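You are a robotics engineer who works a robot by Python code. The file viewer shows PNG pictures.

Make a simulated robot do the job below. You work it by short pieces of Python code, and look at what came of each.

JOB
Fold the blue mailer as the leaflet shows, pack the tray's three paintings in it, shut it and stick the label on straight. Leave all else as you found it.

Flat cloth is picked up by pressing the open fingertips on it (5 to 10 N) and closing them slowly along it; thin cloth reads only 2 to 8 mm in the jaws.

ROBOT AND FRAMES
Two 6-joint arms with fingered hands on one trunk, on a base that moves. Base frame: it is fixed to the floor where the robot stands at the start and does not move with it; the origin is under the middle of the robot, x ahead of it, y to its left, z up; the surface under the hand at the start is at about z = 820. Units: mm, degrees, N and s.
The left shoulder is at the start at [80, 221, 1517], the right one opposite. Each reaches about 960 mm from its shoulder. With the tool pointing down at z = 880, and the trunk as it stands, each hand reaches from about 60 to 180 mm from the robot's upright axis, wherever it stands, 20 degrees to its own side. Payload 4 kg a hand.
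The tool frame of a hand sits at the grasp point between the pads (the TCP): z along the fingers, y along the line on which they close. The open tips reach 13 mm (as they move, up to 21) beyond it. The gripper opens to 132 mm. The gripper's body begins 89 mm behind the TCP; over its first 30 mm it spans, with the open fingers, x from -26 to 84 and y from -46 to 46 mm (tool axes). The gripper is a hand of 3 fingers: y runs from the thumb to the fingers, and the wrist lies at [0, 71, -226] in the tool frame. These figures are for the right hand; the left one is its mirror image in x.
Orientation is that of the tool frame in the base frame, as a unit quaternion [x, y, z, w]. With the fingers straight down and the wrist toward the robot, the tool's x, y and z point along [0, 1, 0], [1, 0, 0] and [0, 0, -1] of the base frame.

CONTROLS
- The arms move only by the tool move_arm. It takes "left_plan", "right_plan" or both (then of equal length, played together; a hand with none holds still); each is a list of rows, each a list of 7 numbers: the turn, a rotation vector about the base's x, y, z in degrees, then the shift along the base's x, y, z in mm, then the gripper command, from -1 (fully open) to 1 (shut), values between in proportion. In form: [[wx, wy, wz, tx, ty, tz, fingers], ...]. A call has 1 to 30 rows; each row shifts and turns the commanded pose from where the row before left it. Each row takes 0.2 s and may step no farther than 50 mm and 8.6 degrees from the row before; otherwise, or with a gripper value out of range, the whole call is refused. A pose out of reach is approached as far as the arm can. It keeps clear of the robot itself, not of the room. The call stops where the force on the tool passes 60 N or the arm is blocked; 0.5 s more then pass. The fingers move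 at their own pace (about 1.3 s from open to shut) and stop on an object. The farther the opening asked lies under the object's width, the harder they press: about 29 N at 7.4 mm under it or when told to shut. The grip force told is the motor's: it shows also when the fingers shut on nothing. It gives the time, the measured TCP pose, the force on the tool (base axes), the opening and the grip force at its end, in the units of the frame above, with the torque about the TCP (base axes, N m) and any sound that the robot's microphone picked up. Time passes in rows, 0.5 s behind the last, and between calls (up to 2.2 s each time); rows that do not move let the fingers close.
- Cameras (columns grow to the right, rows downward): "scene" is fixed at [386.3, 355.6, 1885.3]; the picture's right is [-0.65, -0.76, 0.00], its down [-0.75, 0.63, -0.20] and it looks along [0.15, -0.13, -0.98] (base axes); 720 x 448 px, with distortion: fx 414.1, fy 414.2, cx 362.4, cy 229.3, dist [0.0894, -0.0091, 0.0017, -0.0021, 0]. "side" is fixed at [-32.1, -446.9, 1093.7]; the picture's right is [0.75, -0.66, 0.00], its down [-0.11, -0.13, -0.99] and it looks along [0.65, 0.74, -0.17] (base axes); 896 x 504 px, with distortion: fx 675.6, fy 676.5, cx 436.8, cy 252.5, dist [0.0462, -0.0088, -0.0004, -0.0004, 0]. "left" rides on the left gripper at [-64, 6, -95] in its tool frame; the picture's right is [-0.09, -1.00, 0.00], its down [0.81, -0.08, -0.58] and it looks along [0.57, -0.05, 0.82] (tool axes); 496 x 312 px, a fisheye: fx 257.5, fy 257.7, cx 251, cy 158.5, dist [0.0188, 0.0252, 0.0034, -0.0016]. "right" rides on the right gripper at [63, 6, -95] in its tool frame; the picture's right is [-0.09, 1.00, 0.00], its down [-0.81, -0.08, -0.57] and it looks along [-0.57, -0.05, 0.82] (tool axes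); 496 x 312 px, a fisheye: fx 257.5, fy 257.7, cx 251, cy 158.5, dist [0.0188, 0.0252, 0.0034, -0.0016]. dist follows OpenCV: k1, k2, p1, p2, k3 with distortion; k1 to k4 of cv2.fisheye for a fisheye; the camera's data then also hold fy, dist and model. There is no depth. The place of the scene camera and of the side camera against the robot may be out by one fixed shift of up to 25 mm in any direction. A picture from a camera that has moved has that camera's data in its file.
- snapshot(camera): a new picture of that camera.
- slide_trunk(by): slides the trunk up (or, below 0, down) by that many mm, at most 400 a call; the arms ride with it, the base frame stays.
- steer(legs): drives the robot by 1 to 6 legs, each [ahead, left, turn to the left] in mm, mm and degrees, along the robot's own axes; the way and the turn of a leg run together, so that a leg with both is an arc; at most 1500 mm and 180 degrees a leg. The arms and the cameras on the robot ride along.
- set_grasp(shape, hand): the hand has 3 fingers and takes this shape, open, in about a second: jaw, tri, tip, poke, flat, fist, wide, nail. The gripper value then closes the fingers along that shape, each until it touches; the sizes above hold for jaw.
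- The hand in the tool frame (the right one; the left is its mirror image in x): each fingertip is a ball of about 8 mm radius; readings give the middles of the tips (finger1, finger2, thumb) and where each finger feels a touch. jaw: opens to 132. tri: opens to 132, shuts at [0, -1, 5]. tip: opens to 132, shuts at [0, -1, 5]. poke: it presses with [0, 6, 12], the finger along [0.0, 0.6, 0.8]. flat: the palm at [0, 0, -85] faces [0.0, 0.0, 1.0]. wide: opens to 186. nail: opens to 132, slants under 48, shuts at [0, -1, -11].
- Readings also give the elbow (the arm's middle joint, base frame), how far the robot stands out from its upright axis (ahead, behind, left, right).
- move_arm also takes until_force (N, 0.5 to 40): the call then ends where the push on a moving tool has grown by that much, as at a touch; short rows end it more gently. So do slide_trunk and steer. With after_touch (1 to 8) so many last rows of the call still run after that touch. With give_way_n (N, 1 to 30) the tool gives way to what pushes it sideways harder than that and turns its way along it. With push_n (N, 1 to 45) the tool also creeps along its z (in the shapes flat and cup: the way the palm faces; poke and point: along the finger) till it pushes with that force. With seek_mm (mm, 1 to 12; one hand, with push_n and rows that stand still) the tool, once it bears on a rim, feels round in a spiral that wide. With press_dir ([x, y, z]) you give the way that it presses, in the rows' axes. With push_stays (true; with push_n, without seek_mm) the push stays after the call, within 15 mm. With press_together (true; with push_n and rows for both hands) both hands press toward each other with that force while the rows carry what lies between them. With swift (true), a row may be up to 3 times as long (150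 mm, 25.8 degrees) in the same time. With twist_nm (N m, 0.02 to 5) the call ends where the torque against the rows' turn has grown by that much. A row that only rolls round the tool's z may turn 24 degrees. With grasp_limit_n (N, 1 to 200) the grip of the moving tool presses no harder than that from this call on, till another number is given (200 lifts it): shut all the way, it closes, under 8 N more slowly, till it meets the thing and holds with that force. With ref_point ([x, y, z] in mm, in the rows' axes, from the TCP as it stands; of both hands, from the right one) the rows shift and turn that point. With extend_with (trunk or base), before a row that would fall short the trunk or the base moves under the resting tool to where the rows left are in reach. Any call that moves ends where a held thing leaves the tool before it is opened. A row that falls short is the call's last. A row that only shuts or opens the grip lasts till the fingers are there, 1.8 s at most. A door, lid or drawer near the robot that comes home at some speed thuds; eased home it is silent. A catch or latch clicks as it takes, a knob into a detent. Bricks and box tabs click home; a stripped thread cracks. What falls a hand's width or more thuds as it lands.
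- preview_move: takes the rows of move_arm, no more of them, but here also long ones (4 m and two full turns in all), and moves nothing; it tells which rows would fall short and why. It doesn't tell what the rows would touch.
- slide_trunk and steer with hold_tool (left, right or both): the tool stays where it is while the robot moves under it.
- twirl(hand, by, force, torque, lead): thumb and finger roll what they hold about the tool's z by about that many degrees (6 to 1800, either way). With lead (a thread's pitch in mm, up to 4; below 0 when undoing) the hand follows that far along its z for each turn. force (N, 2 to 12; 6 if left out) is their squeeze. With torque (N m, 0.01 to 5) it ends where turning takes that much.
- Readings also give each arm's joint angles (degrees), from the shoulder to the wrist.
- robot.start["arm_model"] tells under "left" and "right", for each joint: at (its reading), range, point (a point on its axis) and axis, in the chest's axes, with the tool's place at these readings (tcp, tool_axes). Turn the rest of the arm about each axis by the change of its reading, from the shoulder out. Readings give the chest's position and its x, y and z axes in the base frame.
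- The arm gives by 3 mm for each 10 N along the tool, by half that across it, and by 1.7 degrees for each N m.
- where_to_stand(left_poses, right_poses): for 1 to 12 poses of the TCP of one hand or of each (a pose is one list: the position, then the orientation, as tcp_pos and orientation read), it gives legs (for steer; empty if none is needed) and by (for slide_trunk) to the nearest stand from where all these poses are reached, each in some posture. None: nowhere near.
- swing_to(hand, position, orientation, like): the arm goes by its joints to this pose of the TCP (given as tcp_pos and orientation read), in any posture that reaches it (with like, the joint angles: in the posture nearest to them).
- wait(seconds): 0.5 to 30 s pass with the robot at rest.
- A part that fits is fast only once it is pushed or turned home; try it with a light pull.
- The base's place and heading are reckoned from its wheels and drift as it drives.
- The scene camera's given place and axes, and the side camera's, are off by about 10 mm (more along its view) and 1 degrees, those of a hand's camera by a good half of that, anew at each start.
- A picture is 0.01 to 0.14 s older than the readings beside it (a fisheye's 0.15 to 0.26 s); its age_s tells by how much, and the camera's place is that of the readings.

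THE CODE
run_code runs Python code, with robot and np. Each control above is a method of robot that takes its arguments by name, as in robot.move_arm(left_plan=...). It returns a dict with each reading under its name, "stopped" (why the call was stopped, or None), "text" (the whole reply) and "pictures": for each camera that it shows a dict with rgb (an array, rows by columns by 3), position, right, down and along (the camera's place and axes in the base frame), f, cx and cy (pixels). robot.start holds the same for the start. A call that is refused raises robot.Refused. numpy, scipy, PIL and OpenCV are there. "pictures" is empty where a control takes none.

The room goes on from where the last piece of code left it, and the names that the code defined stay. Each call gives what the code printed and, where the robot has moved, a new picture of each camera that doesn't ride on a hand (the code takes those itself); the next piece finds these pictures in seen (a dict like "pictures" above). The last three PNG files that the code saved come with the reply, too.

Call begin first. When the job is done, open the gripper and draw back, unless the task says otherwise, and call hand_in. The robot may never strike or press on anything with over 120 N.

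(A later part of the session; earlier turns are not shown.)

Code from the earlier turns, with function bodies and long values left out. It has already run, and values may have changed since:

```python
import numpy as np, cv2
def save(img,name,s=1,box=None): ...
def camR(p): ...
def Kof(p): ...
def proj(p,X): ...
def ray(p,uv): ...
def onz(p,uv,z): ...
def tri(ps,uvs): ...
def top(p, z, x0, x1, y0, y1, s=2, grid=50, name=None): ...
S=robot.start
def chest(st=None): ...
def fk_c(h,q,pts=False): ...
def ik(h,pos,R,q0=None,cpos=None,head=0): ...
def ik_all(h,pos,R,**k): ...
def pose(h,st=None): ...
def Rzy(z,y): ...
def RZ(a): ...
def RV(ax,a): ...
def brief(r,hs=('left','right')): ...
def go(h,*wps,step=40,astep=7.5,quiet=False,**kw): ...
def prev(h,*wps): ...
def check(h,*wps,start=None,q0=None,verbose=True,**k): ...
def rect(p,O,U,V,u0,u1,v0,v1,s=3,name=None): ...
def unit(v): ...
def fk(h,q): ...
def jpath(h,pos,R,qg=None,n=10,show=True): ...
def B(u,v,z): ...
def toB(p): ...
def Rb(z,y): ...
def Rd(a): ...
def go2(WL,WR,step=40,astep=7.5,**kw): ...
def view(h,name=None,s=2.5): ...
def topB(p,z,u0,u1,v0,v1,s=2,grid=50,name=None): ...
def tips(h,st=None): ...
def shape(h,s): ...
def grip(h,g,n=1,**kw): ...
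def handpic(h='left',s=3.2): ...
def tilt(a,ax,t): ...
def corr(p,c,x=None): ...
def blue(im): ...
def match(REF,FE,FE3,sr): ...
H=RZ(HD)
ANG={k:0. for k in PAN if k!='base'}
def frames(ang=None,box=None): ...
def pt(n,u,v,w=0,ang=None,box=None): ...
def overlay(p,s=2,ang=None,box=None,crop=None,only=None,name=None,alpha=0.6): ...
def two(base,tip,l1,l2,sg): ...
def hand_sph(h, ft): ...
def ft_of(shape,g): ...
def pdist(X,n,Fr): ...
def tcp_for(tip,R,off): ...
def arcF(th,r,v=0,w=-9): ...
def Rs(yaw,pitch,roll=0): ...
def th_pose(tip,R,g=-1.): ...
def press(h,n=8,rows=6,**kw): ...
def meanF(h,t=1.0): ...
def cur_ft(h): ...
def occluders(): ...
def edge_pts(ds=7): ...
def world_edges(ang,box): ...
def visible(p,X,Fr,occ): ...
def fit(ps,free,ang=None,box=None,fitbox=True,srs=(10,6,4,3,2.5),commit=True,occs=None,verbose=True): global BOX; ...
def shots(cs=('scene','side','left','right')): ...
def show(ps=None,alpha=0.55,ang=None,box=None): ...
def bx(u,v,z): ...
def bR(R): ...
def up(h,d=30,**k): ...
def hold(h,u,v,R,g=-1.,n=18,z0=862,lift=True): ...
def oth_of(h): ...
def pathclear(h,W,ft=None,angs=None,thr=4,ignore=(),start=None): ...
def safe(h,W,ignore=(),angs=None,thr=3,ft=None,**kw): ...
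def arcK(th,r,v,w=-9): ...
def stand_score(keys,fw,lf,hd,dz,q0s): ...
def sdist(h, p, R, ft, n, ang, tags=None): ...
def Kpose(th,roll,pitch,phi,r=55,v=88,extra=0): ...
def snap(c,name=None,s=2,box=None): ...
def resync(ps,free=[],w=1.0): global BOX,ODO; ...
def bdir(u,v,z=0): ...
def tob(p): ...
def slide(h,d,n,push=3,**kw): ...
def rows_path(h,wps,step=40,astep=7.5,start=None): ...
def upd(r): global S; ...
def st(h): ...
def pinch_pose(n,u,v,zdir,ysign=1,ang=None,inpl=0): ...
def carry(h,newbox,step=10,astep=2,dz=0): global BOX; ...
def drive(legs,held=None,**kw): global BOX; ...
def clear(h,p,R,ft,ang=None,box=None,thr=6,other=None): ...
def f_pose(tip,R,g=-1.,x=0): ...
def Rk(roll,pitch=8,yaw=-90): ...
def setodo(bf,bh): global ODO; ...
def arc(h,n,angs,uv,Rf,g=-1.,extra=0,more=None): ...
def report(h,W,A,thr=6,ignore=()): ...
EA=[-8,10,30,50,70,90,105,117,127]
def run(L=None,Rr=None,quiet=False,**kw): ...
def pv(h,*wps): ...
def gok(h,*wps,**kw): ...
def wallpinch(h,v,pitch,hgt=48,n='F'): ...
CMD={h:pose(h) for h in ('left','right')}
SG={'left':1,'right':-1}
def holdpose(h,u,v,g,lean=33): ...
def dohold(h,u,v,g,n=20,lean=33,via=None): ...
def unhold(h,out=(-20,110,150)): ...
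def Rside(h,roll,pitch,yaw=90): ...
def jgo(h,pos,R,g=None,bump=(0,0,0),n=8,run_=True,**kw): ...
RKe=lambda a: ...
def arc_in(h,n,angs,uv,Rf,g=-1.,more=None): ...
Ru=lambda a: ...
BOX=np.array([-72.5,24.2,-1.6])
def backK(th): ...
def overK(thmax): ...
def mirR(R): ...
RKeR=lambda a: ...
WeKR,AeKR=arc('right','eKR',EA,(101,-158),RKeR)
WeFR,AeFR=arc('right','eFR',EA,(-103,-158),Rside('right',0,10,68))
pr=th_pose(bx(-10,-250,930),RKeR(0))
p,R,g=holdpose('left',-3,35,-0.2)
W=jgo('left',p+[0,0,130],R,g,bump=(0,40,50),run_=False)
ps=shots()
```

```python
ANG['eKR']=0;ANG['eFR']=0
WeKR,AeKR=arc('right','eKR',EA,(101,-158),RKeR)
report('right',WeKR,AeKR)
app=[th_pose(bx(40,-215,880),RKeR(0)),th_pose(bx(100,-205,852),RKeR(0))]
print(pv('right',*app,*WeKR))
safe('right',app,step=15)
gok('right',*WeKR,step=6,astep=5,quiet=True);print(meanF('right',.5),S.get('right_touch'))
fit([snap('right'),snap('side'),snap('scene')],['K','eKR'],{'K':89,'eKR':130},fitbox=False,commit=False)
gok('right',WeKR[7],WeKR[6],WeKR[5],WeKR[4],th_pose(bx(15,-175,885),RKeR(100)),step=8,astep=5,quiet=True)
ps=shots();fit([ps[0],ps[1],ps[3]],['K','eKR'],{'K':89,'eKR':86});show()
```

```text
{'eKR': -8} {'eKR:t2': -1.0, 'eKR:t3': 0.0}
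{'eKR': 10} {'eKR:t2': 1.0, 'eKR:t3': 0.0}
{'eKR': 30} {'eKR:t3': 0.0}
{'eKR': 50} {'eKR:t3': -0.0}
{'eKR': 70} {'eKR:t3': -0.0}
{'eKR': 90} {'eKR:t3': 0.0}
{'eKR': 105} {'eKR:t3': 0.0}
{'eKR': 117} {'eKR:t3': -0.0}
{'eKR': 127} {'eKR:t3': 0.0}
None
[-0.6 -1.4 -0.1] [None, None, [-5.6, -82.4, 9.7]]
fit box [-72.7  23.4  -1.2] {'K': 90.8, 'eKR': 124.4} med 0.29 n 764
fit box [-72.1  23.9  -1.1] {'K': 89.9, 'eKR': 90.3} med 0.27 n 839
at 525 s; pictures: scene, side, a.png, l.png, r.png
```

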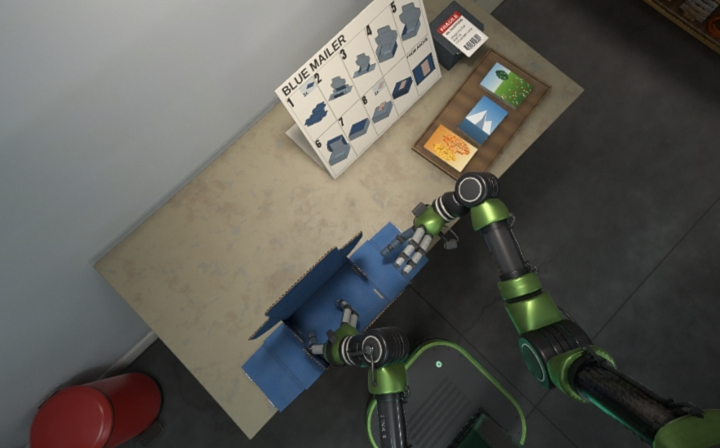

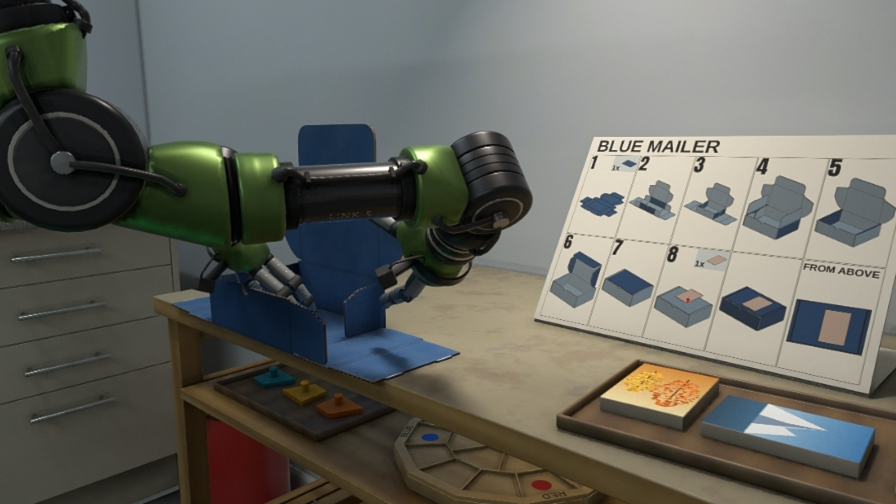

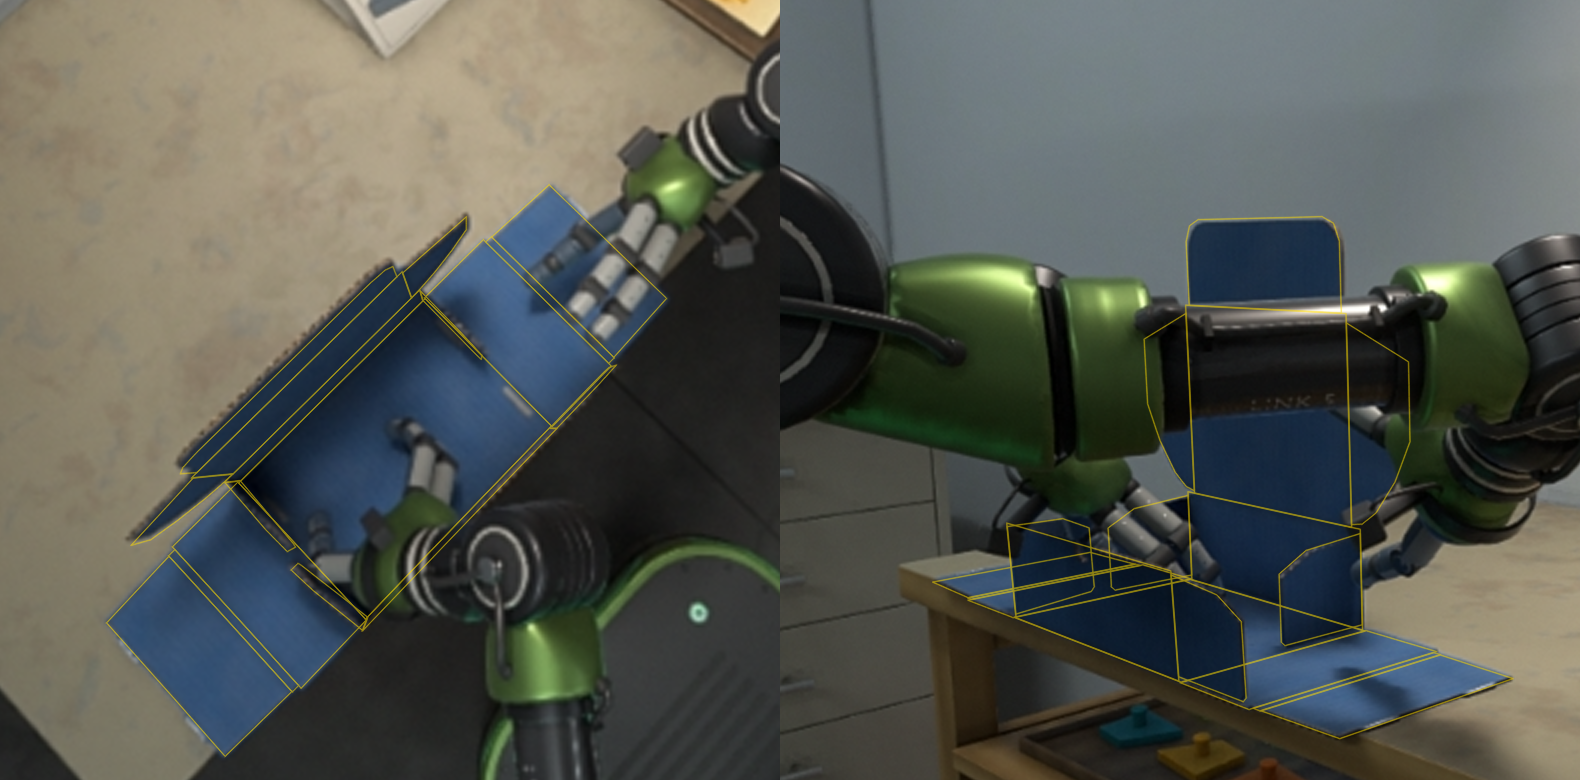

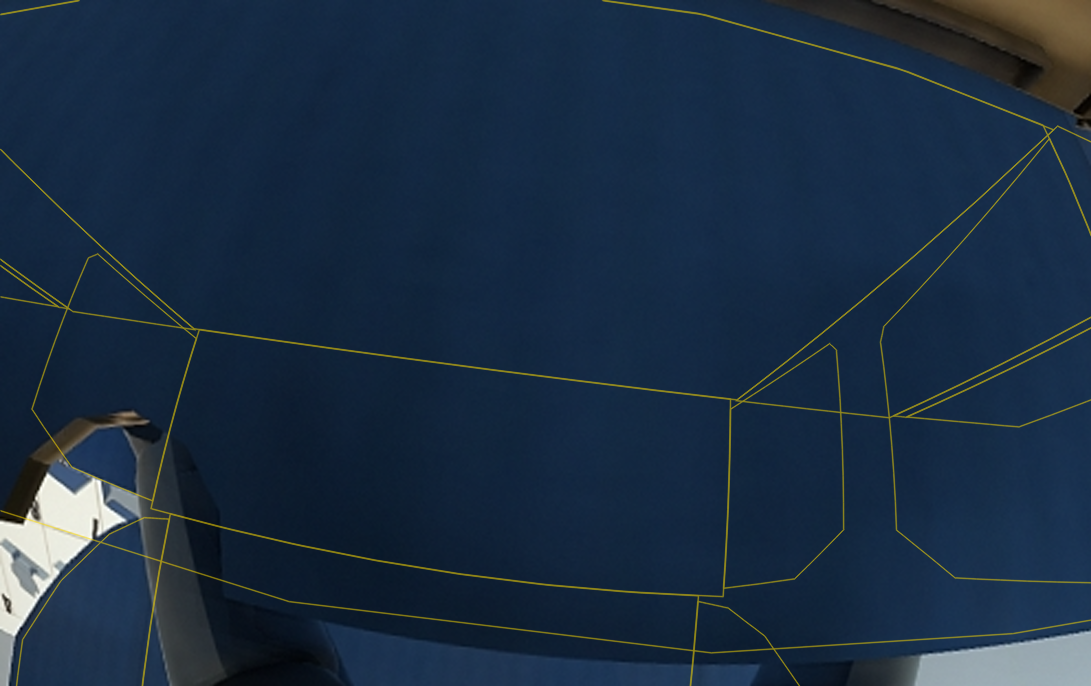

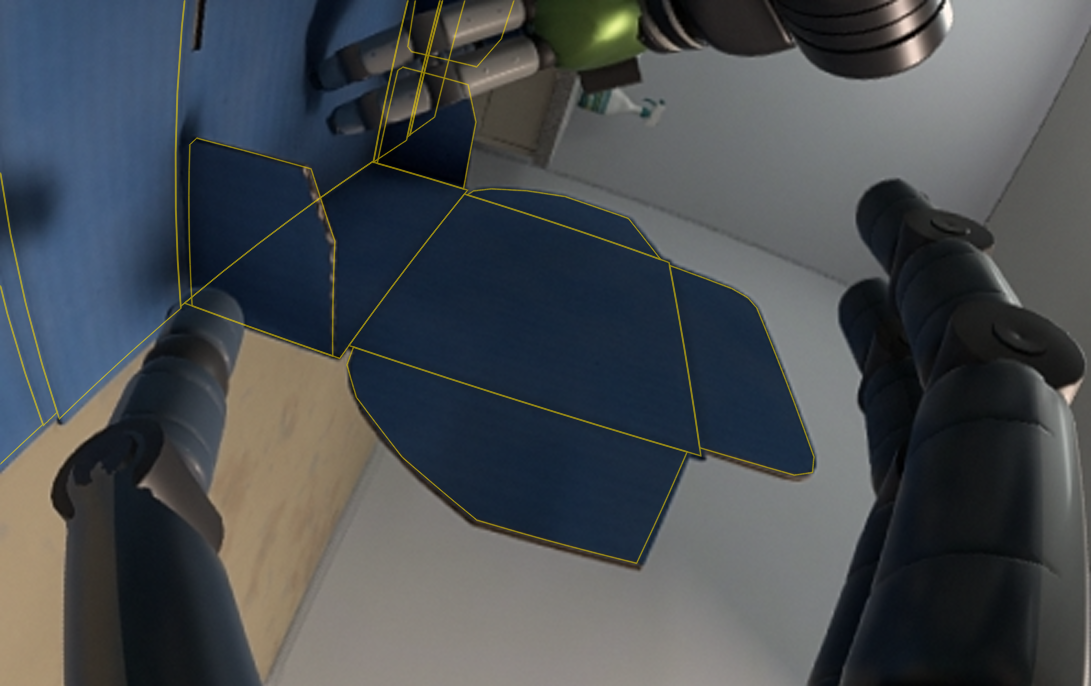

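```python
RF=Rside('right',0,10,68)
WeFR,AeFR=arc('right','eFR',EA,(-103,-158),RF)
report('right',WeFR,AeFR)
app=[th_pose(bx(-30,-215,900),RKeR(100)),th_pose(bx(-105,-215,885),RF),th_pose(bx(-103,-195,852),RF)]
print(pathclear('right',app+WeFR[:1],None,None,3,()),pv('right',*app,*WeFR))
safe('right',app,step=20)
gok('right',*WeFR,step=6,astep=5,quiet=True);print(meanF('right',.5),S.get('right_touch'))
fit([snap('right'),snap('side'),snap('scene')],['F','eFR'],{'F':89,'eFR':127},fitbox=False,commit=False)
gok('right',WeFR[7],WeFR[6],WeFR[5],WeFR[4],th_pose(bx(-30,-175,875),RF),step=8,astep=5,quiet=True)
ps=shots();fit([ps[0],ps[1],ps[3]],['K','F','eKR','eFR'],{'eFR':83});show()
```

```text
{'eFR': -8} {'eFR:t2': 5.0, 'eFR:t3': 0.0}
{'eFR': 10} {'eFR:t3': -0.0}
{'eFR': 30} {'eFR:t3': 0.0}
{'eFR': 50} {'eFR:t3': -0.0}
{'eFR': 70} {'eFR:t3': -0.0}
{'eFR': 90} {'eFR:t3': 0.0}
{'eFR': 105} {'eFR:t3': -0.0}
{'eFR': 117} {'eFR:t3': -0.0}
{'eFR': 127} {'eFR:t3': 0.0}
{} None
[ 0.1 -0.9 -0.2] [None, None, [7.2, -74.0, 7.9]]
fit box [-72.1  23.9  -1.1] {'F': 91.4, 'eFR': 123.4} med 0.32 n 828
fit box [-72.3  23.   -1.1] {'K': 89.6, 'F': 89.8, 'eKR': 88.7, 'eFR': 81.9} med 0.31 n 887
at 540 s; pictures: scene, side, a.png, l.png, r.png
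```

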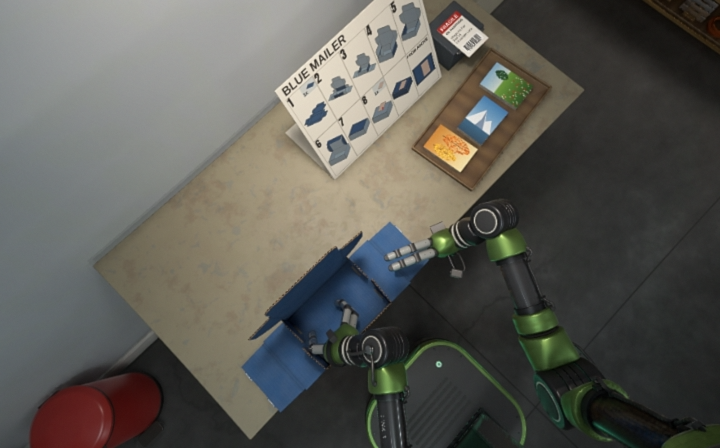

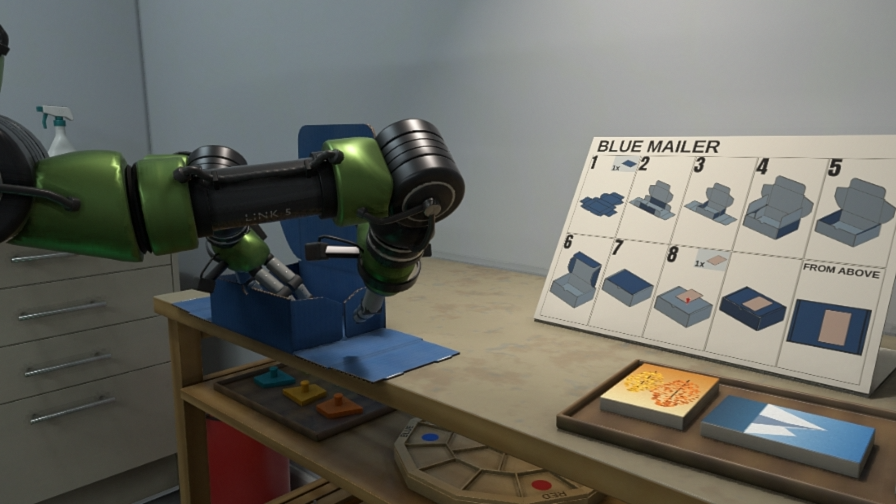

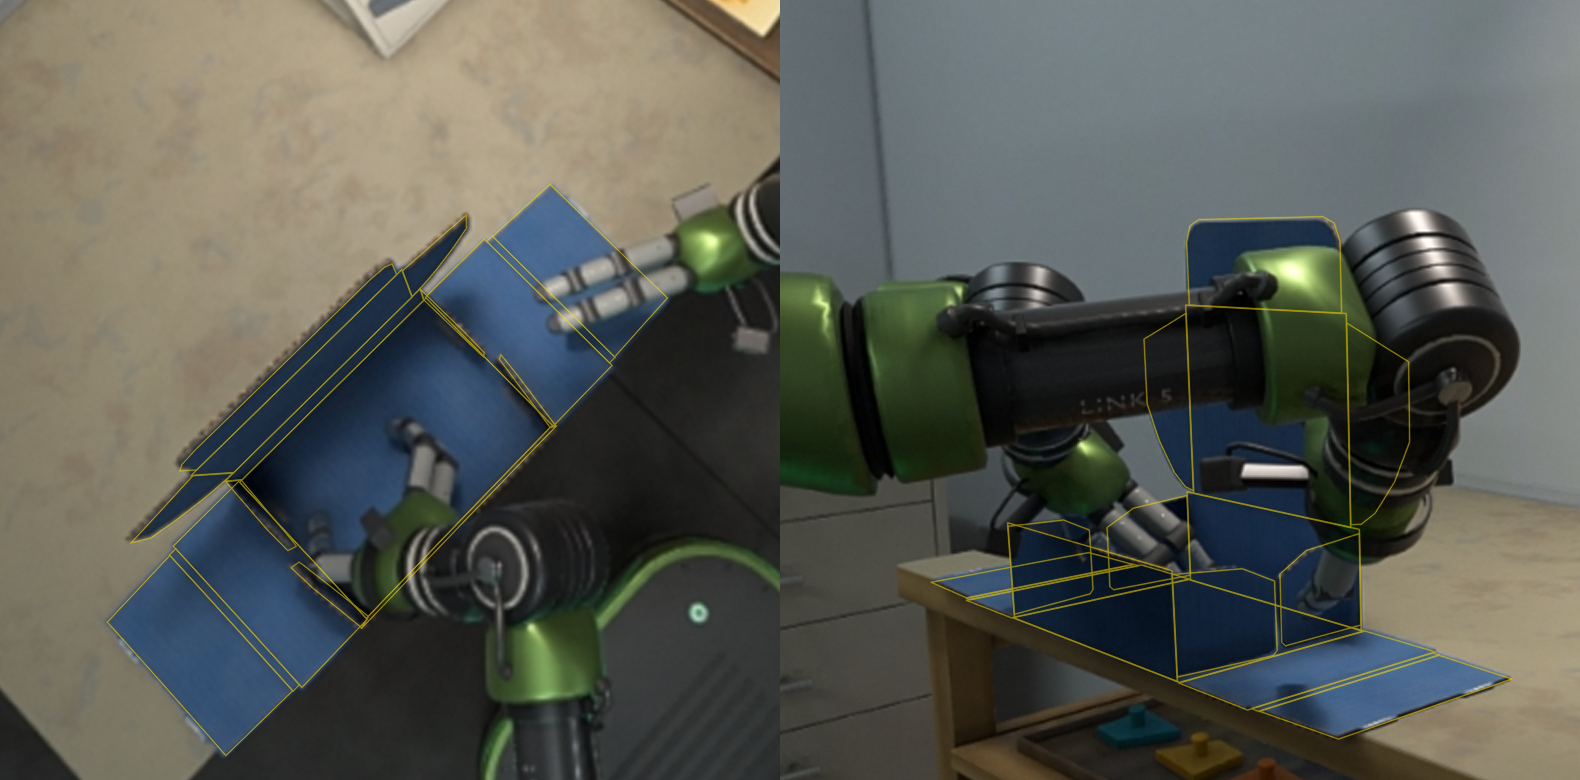

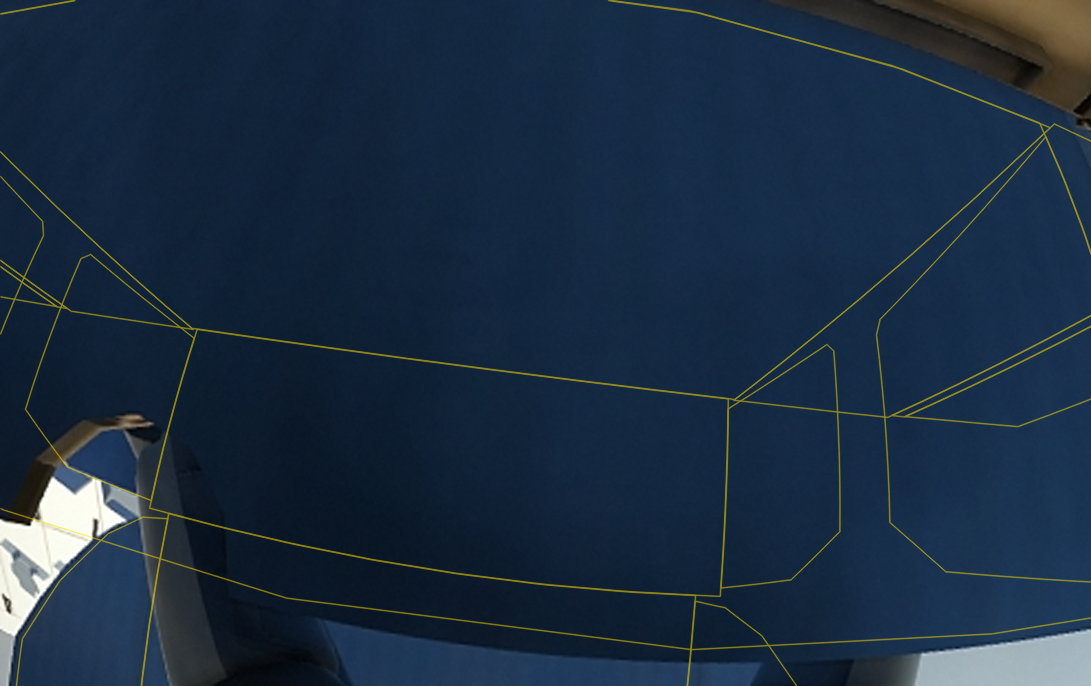

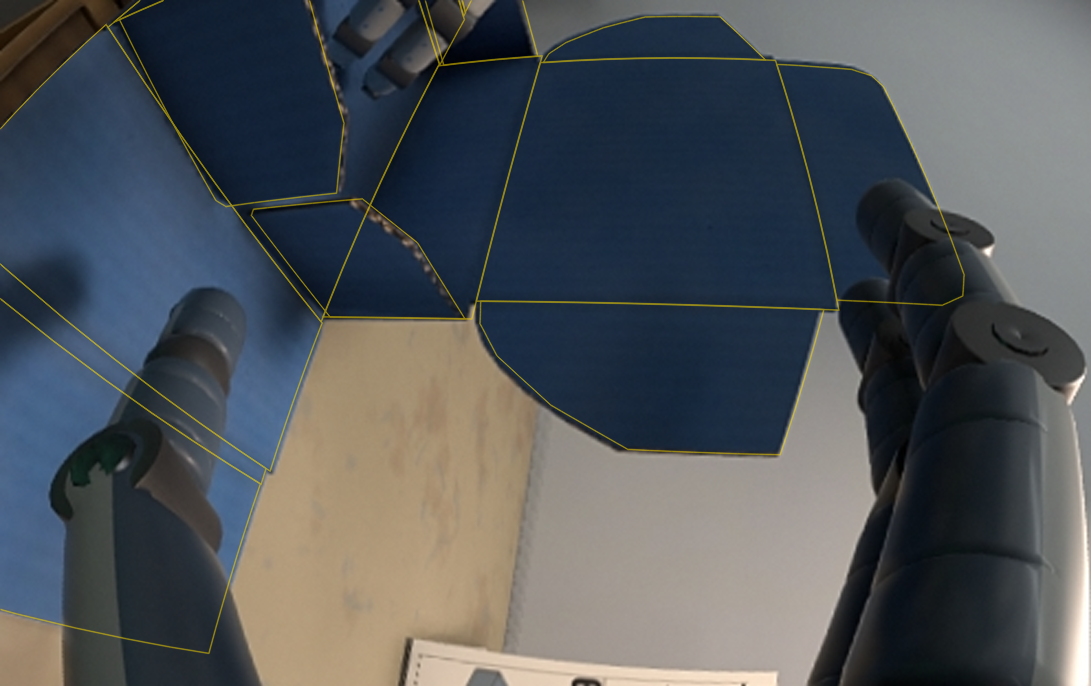

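```python
def sidearc(h,yaw,pitch,r=58,u0=None,angs=(0,8,18,30,45,60,72,82,88,92)):
    s=SG[h];n='SL' if s>0 else 'SR';R=Rside(h,0,pitch,yaw)
    # table edge in box u at this v
    vv=s*(108.5+r);ue=tob(B(-130,toB(bx(-76,vv,0))[1],0))[0]
    u0=ue-11 if u0 is None else u0
    W=[];A=[]
    for a in angs:
        u=u0 if a<18 else min(-52,u0+(a-18)*0.8)
        w,an=arc(h,n,[a],(u,vv),R);W+=w;A+=an
    pre=[(W[0][0]+bdir(-45,s*20,-8),R,-1.),(W[0][0]+bdir(0,0,-6),R,-1.)]
    print('edge u',round(ue,1),'u0',round(u0,1))
    return pre,W,A
for yaw in (30,45,55):
    pre,WS,AS=sidearc('right',yaw,3)
    p0=(pre[0][0]+bdir(0,-20,75),pre[0][1],-1.)
    print(yaw,pathclear('right',[p0]+pre,None,None,4,()),pv('right',p0,*pre,*WS))
    report('right',WS,AS)
    check('right',p0,*pre,*WS)
```

```text
edge u -54.4 u0 -65.4
30 {'table:t3': (2.0, 2)} right hand would fall short: row 1, 2, 3, 4, 5, 6, 7, 8, 9, 10, 11, 12, 13 (row 1: the arm would meet the robot's body; short by 22.0 mm and 9.0 degrees; another posture of the arm reaches the last pose; with extend_with the robot looks for a place from which the rows are in reach)
right fingertips at the last pose, as now bent (base frame): [[380.0, 288.0, 1029.0], [393.0, 268.0, 1029.0], [379.0, 273.0, 880.0]]
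{'SR': 0} {'SR:t2': 2.0, 'SR:t3': -0.0, 'MR:t2': 4.0, 'MR:t3': 3.0, 'table:t3': 2.0}
{'SR': 8} {'SR:t2': 2.0, 'SR:t3': -0.0, 'MR:t2': 5.0, 'MR:t3': 3.0, 'table:t3': 2.0}
{'SR': 18} {'SR:t2': 3.0, 'SR:t3': -0.0, 'MR:t2': 5.0, 'MR:t3': 2.0, 'table:t3': 5.0}
{'SR': 30} {'SR:t2': -1.0, 'SR:t3': -0.0, 'MR:t2': -1.0, 'MR:t3': 0.0, 'IR:t2': 1.0, 'IR:t3': 2.0}
{'SR': 45} {'SR:t2': 2.0, 'SR:t3': -0.0, 'MR:t2': 2.0, 'MR:t3': 3.0, 'IR:t2': 3.0, 'IR:t3': 4.0}
{'SR': 60} {'SR:t2': 5.0, 'SR:t3': -0.0, 'MR:t2': 5.0, 'MR:t3': 5.0}
{'SR': 72} {'SR:t3': 0.0}
{'SR': 82} {'SR:t3': 0.0}
{'SR': 88} {'eFR:t3': 1.0, 'SR:t3': 0.0}
{'SR': 92} {'eFR:t3': -3.0, 'SR:t3': -0.0}
right maxerr 0.0 at 1/18 min [  7. -31. 102.  32. -92. -84.] max [ 40.  -9. 118.  49. -53. -47.] end [  7. -28. 117.  32. -53. -47.] jump 8.0
edge u -54.4 u0 -65.4
45 {'table:t3': (2.0, 2)} None
{'SR': 0} {'SR:t2': 0.0, 'SR:t3': -0.0, 'MR:t2': 1.0, 'MR:t3': 1.0, 'IR:t2': 2.0, 'IR:t3': 3.0, 'table:t3': 2.0}
{'SR': 8} {'SR:t2': 1.0, 'SR:t3': -0.0, 'MR:t2': 2.0, 'MR:t3': 1.0, 'IR:t2': 2.0, 'IR:t3': 3.0, 'table:t3': 2.0}
{'SR': 18} {'SR:t2': 2.0, 'SR:t3': -0.0, 'MR:t2': 2.0, 'MR:t3': 1.0, 'IR:t2': 3.0, 'IR:t3': 3.0, 'table:t3': 6.0}
{'SR': 30} {'SR:t2': 2.0, 'SR:t3': -0.0, 'MR:t2': 0.0, 'MR:t3': 1.0, 'IR:t2': 0.0, 'IR:t3': 2.0}
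{'SR': 45} {'SR:t3': -0.0, 'MR:t2': 5.0, 'MR:t3': 4.0, 'IR:t2': 5.0}
{'SR': 60} {'SR:t3': -0.0}
{'SR': 72} {'SR:t3': 0.0}
{'SR': 82} {'SR:t3': -0.0}
{'SR': 88} {'eFR:t3': 1.0, 'SR:t3': -0.0}
{'SR': 92} {'eFR:t3': -3.0, 'SR:t3': -0.0}
right maxerr 0.0 at 3/17 min [ 17. -22.  96.  42. -94. -95.] max [ 43.  -9. 112.  48. -70. -68.] end [ 17. -21. 112.  43. -70. -68.] jump 7.0
edge u -54.4 u0 -65.4
55 {'MR:t2': (4.0, 2), 'IR:t2': (4.0, 2), 'table:t3': (2.0, 2)} None
{'SR': 0} {'SR:t2': -0.0, 'SR:t3': -0.0, 'MR:t2': -1.0, 'MR:t3': 0.0, 'IR:t2': -1.0, 'IR:t3': 1.0, 'table:t3': 2.0}
{'SR': 8} {'SR:t2': 1.0, 'SR:t3': -0.0, 'MR:t2': -1.0, 'MR:t3': -0.0, 'IR:t2': -1.0, 'IR:t3': 1.0, 'table:t3': 2.0}
{'SR': 18} {'SR:t2': 2.0, 'SR:t3': -0.0, 'MR:t2': 0.0, 'MR:t3': 0.0, 'IR:t2': 0.0, 'IR:t3': 1.0}
{'SR': 30} {'SR:t2': 5.0, 'SR:t3': -0.0, 'MR:t2': 2.0, 'MR:t3': 2.0, 'IR:t2': 2.0, 'IR:t3': 3.0}
{'SR': 45} {'SR:t3': -0.0, 'MR:t3': 5.0}
{'SR': 60} {'SR:t3': -0.0}
{'SR': 72} {'SR:t3': 0.0}
{'SR': 82} {'SR:t3': 0.0}
{'SR': 88} {'eFR:t3': 1.0, 'SR:t3': -0.0}
{'SR': 92} {'eFR:t3': -3.0, 'SR:t3': -0.0}
right maxerr 0.0 at 2/17 min [  20.  -16.   92.   42.  -96. -101.] max [ 43.  -7. 108.  48. -79. -77.] end [ 20. -16. 108.  45. -80. -77.] jump 7.0
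at 540 s; pictures: scene, side
```

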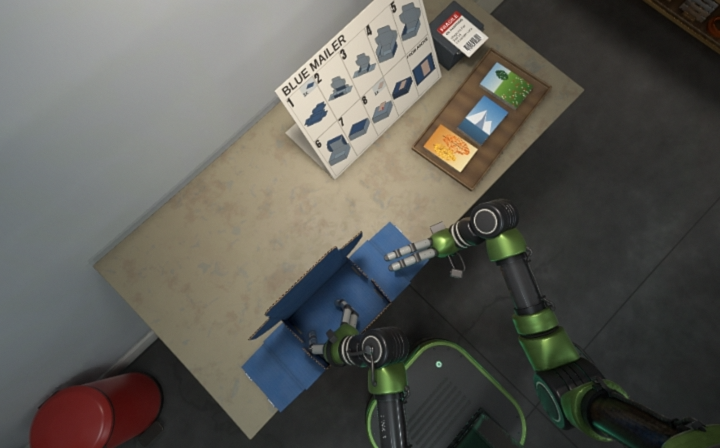

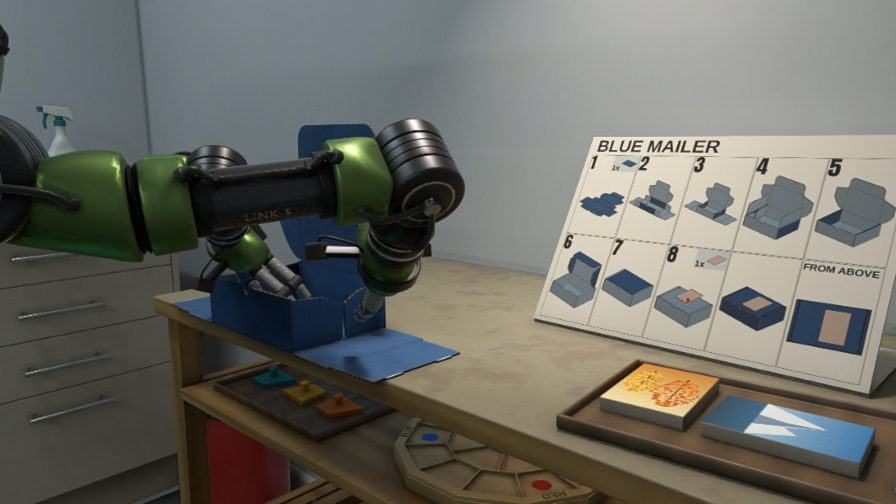

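```python
pre,WS,AS=sidearc('right',45,3,u0=-66.5)
p0=(pre[0][0]+bdir(0,-20,75),pre[0][1],-1.)
safe('right',[p0,pre[0]],step=20)
r=safe('right',[pre[1]],step=5,thr=1,until_force=4);st('right')
gok('right',*WS[:4],step=4,quiet=True);print(meanF('right',.5),S.get('right_touch'))
ps=shots();fit([ps[0],ps[1],ps[3]],['SR','F','K','eFR'],{'SR':30});show()
```

```text
edge u -54.4 u0 -66.5
right [[-67.0, -150.0, 949.0], [-50.0, -167.0, 950.0], [-65.0, -165.0, 801.0]] F [-0.7 -0.2  0.7] [None, None, [-6.9, -74.1, 10.6]]
[-0.5 -1.  -2. ] [None, None, [3.2, -59.8, -14.6]]
fit box [-72.4  23.2  -1.2] {'SR': 31.2, 'F': 91.1, 'K': 89.4, 'eFR': 84.5} med 0.25 n 801
at 548 s; pictures: scene, side, a.png, l.png, r.png
```

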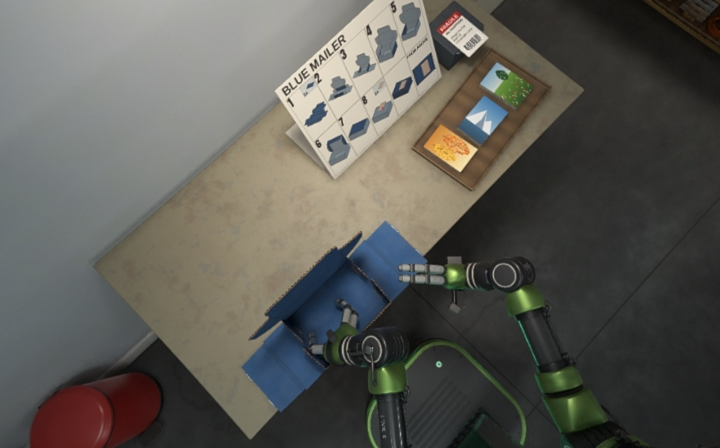

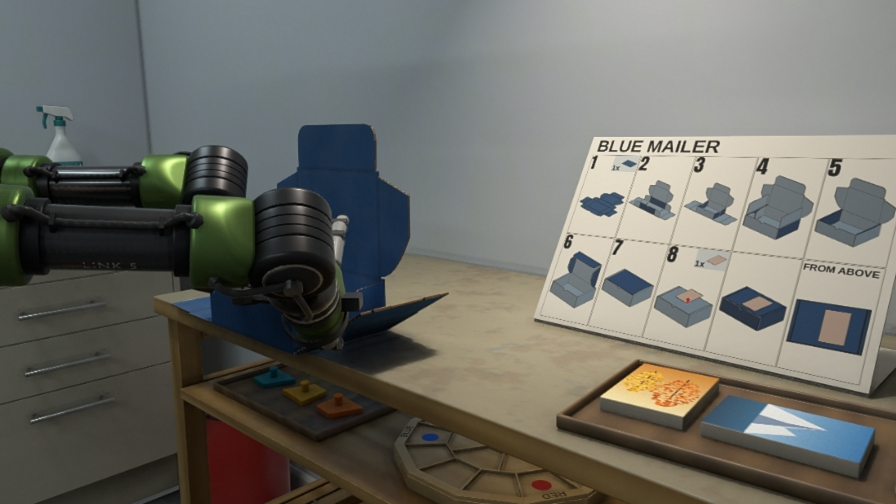

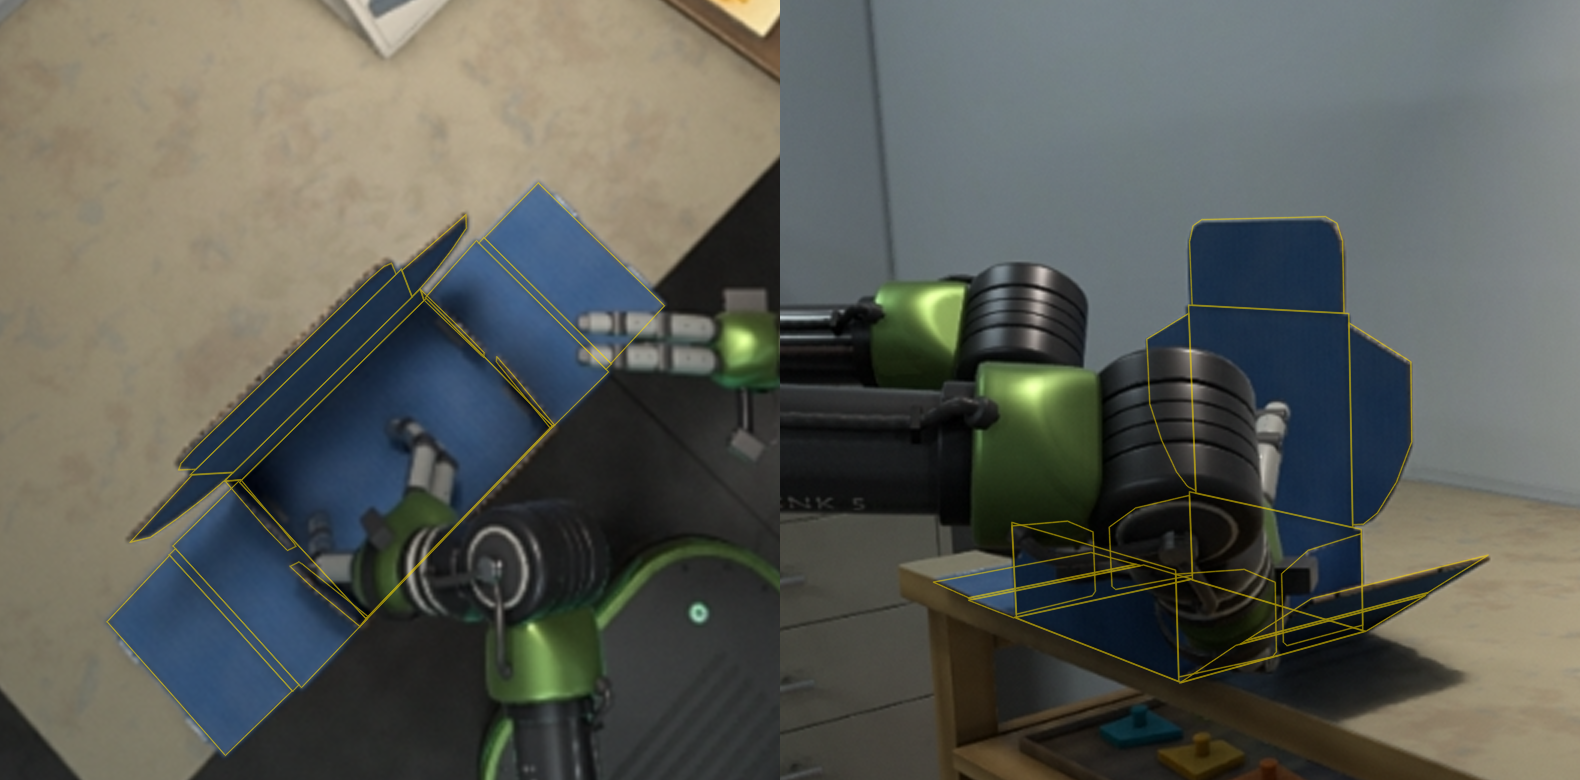

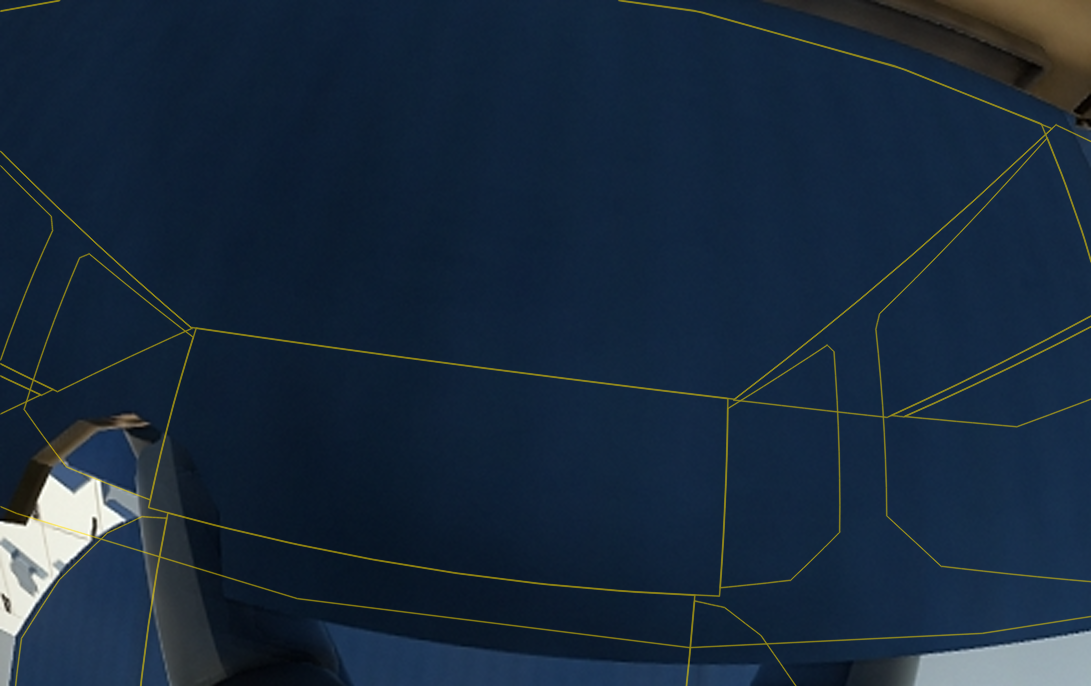

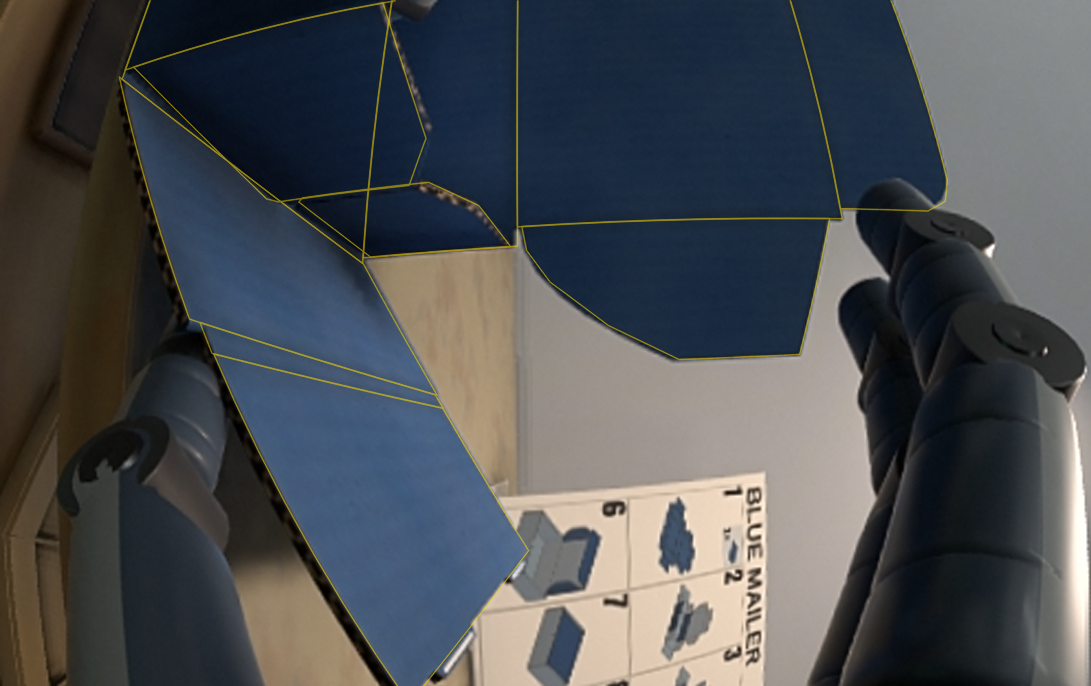

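```python
for w,a in zip(WS[4:],AS[4:]):
    gok('right',w,step=4,quiet=True);f=meanF('right',.5)
    print(a,f,S.get('right_touch'))
    if np.linalg.norm(f)>6.5: break
ps=shots();fit([ps[0],ps[1],ps[3]],['SR','F','K','WR'],a);show()
```

```text
{'SR': 45} [-0.9 -0.7 -2.4] [None, None, [2.9, -68.6, 7.9]]
{'SR': 60} [-0.4 -1.5 -2. ] [None, None, [5.2, -71.1, 9.0]]
{'SR': 72} [-0.1 -1.7 -1.2] [None, None, [4.5, -71.0, 8.7]]
{'SR': 82} [-0.2 -1.6 -0.9] [None, None, [5.4, -74.2, 9.7]]
{'SR': 88} [-0.3 -2.  -1.4] [None, None, [5.0, -74.4, 9.1]]
{'SR': 92} [-0.3 -1.9 -0.3] [None, None, [4.9, -74.8, 8.0]]
fit box [-72.9  21.1  -1.3] {'SR': 90.9, 'F': 88.4, 'K': 89.1, 'WR': 2.4} med 0.43 n 793
at 558 s; pictures: scene, side, a.png, l.png, r.png
```

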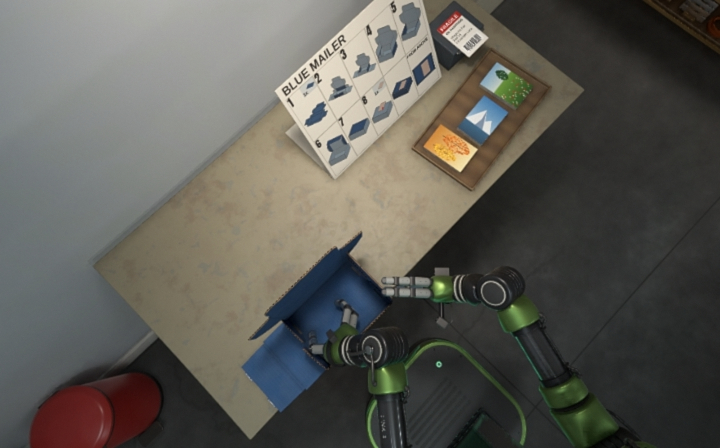

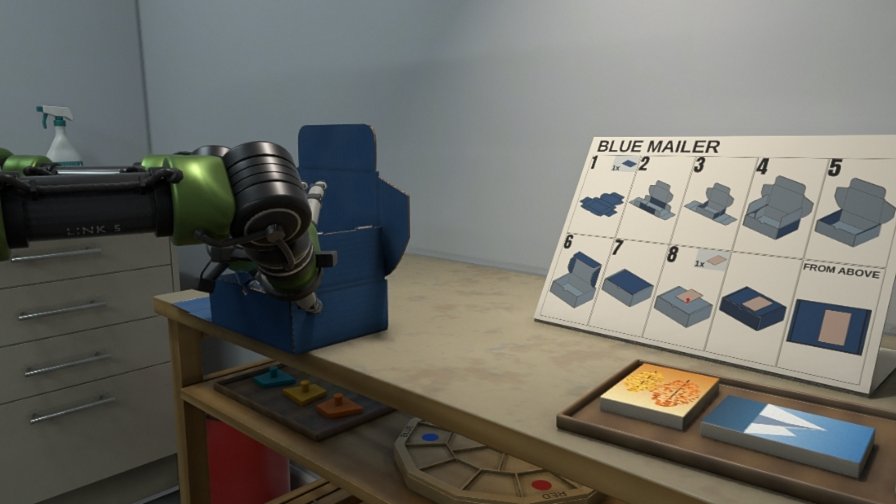

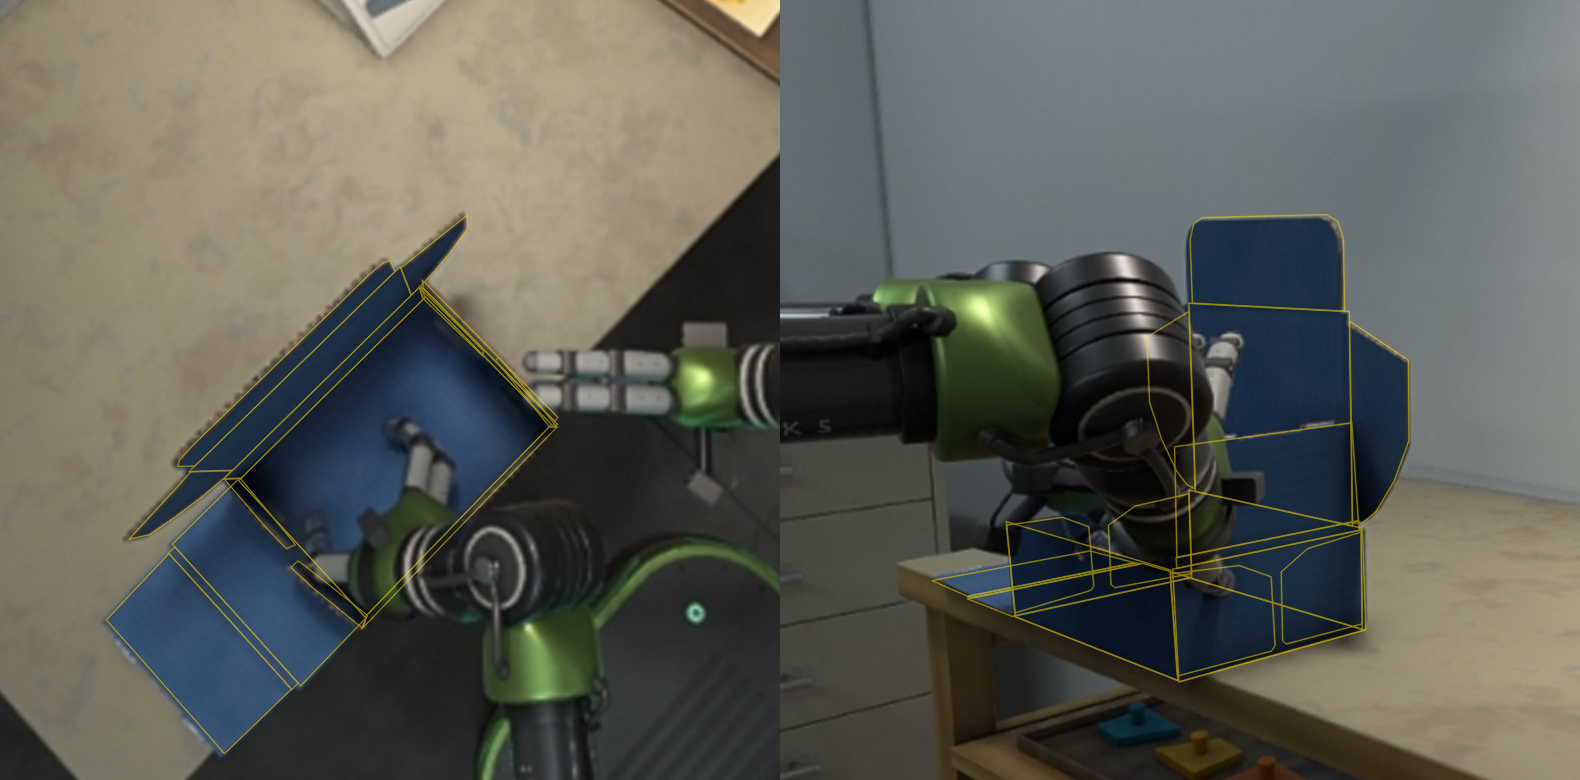

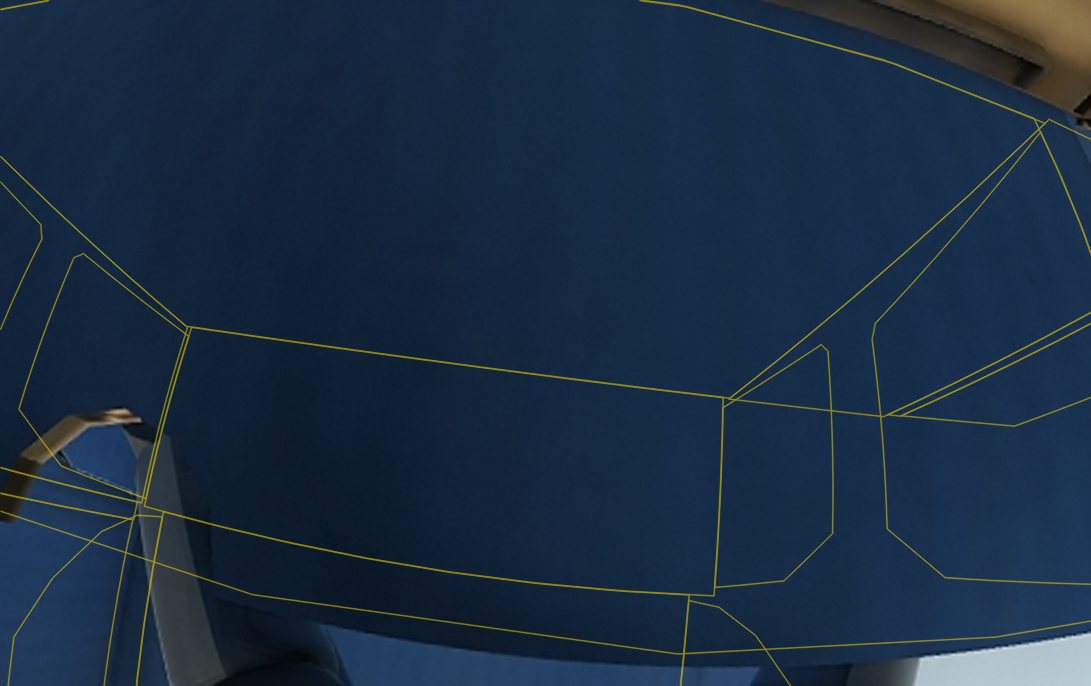

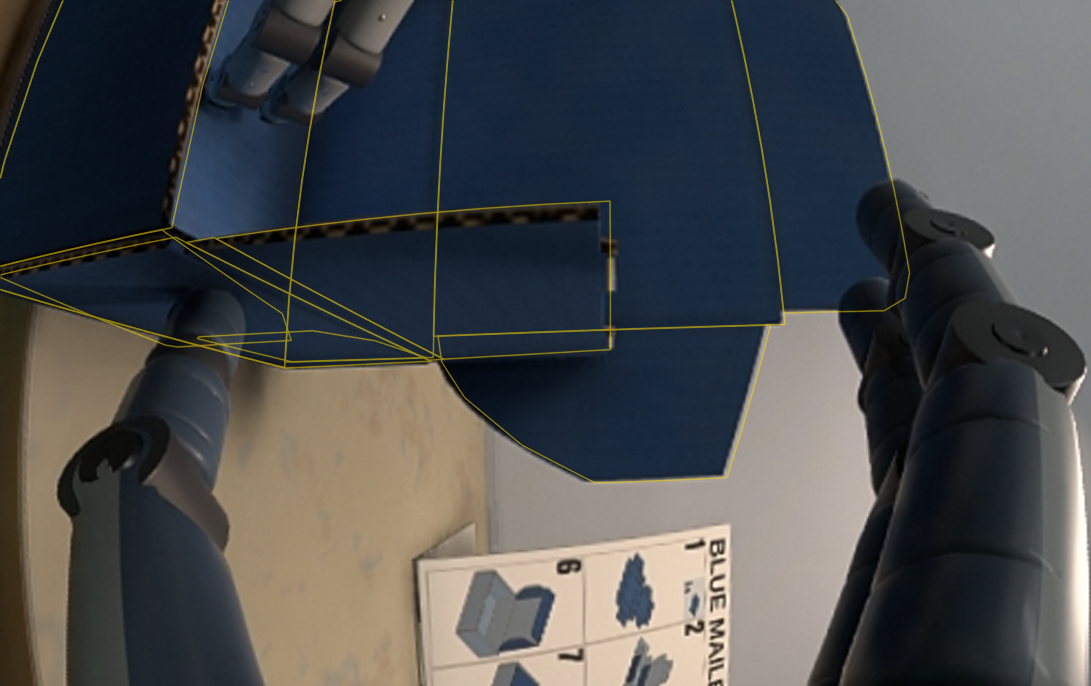

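```python
BOX=np.array([-72.4,23.3,-1.2]);ANG.update(WR=0,F=89.8,K=89.5)
gok('right',WS[7],WS[6],WS[5],WS[4],step=5,quiet=True)
p,R=CMD['right'];gok('right',(p+bdir(-50,-40,5),R),step=10,quiet=True)
ps=shots();fit([ps[0],ps[1],ps[3]],['SR','F','K','eFR','eKR'],{'SR':60});show()
```

```text
fit box [-73.1  23.3  -1.4] {'SR': 57.6, 'F': 91.2, 'K': 89.1, 'eFR': 84.8, 'eKR': 86.3} med 0.26 n 789
at 563 s; pictures: scene, side, a.png, l.png, r.png
```

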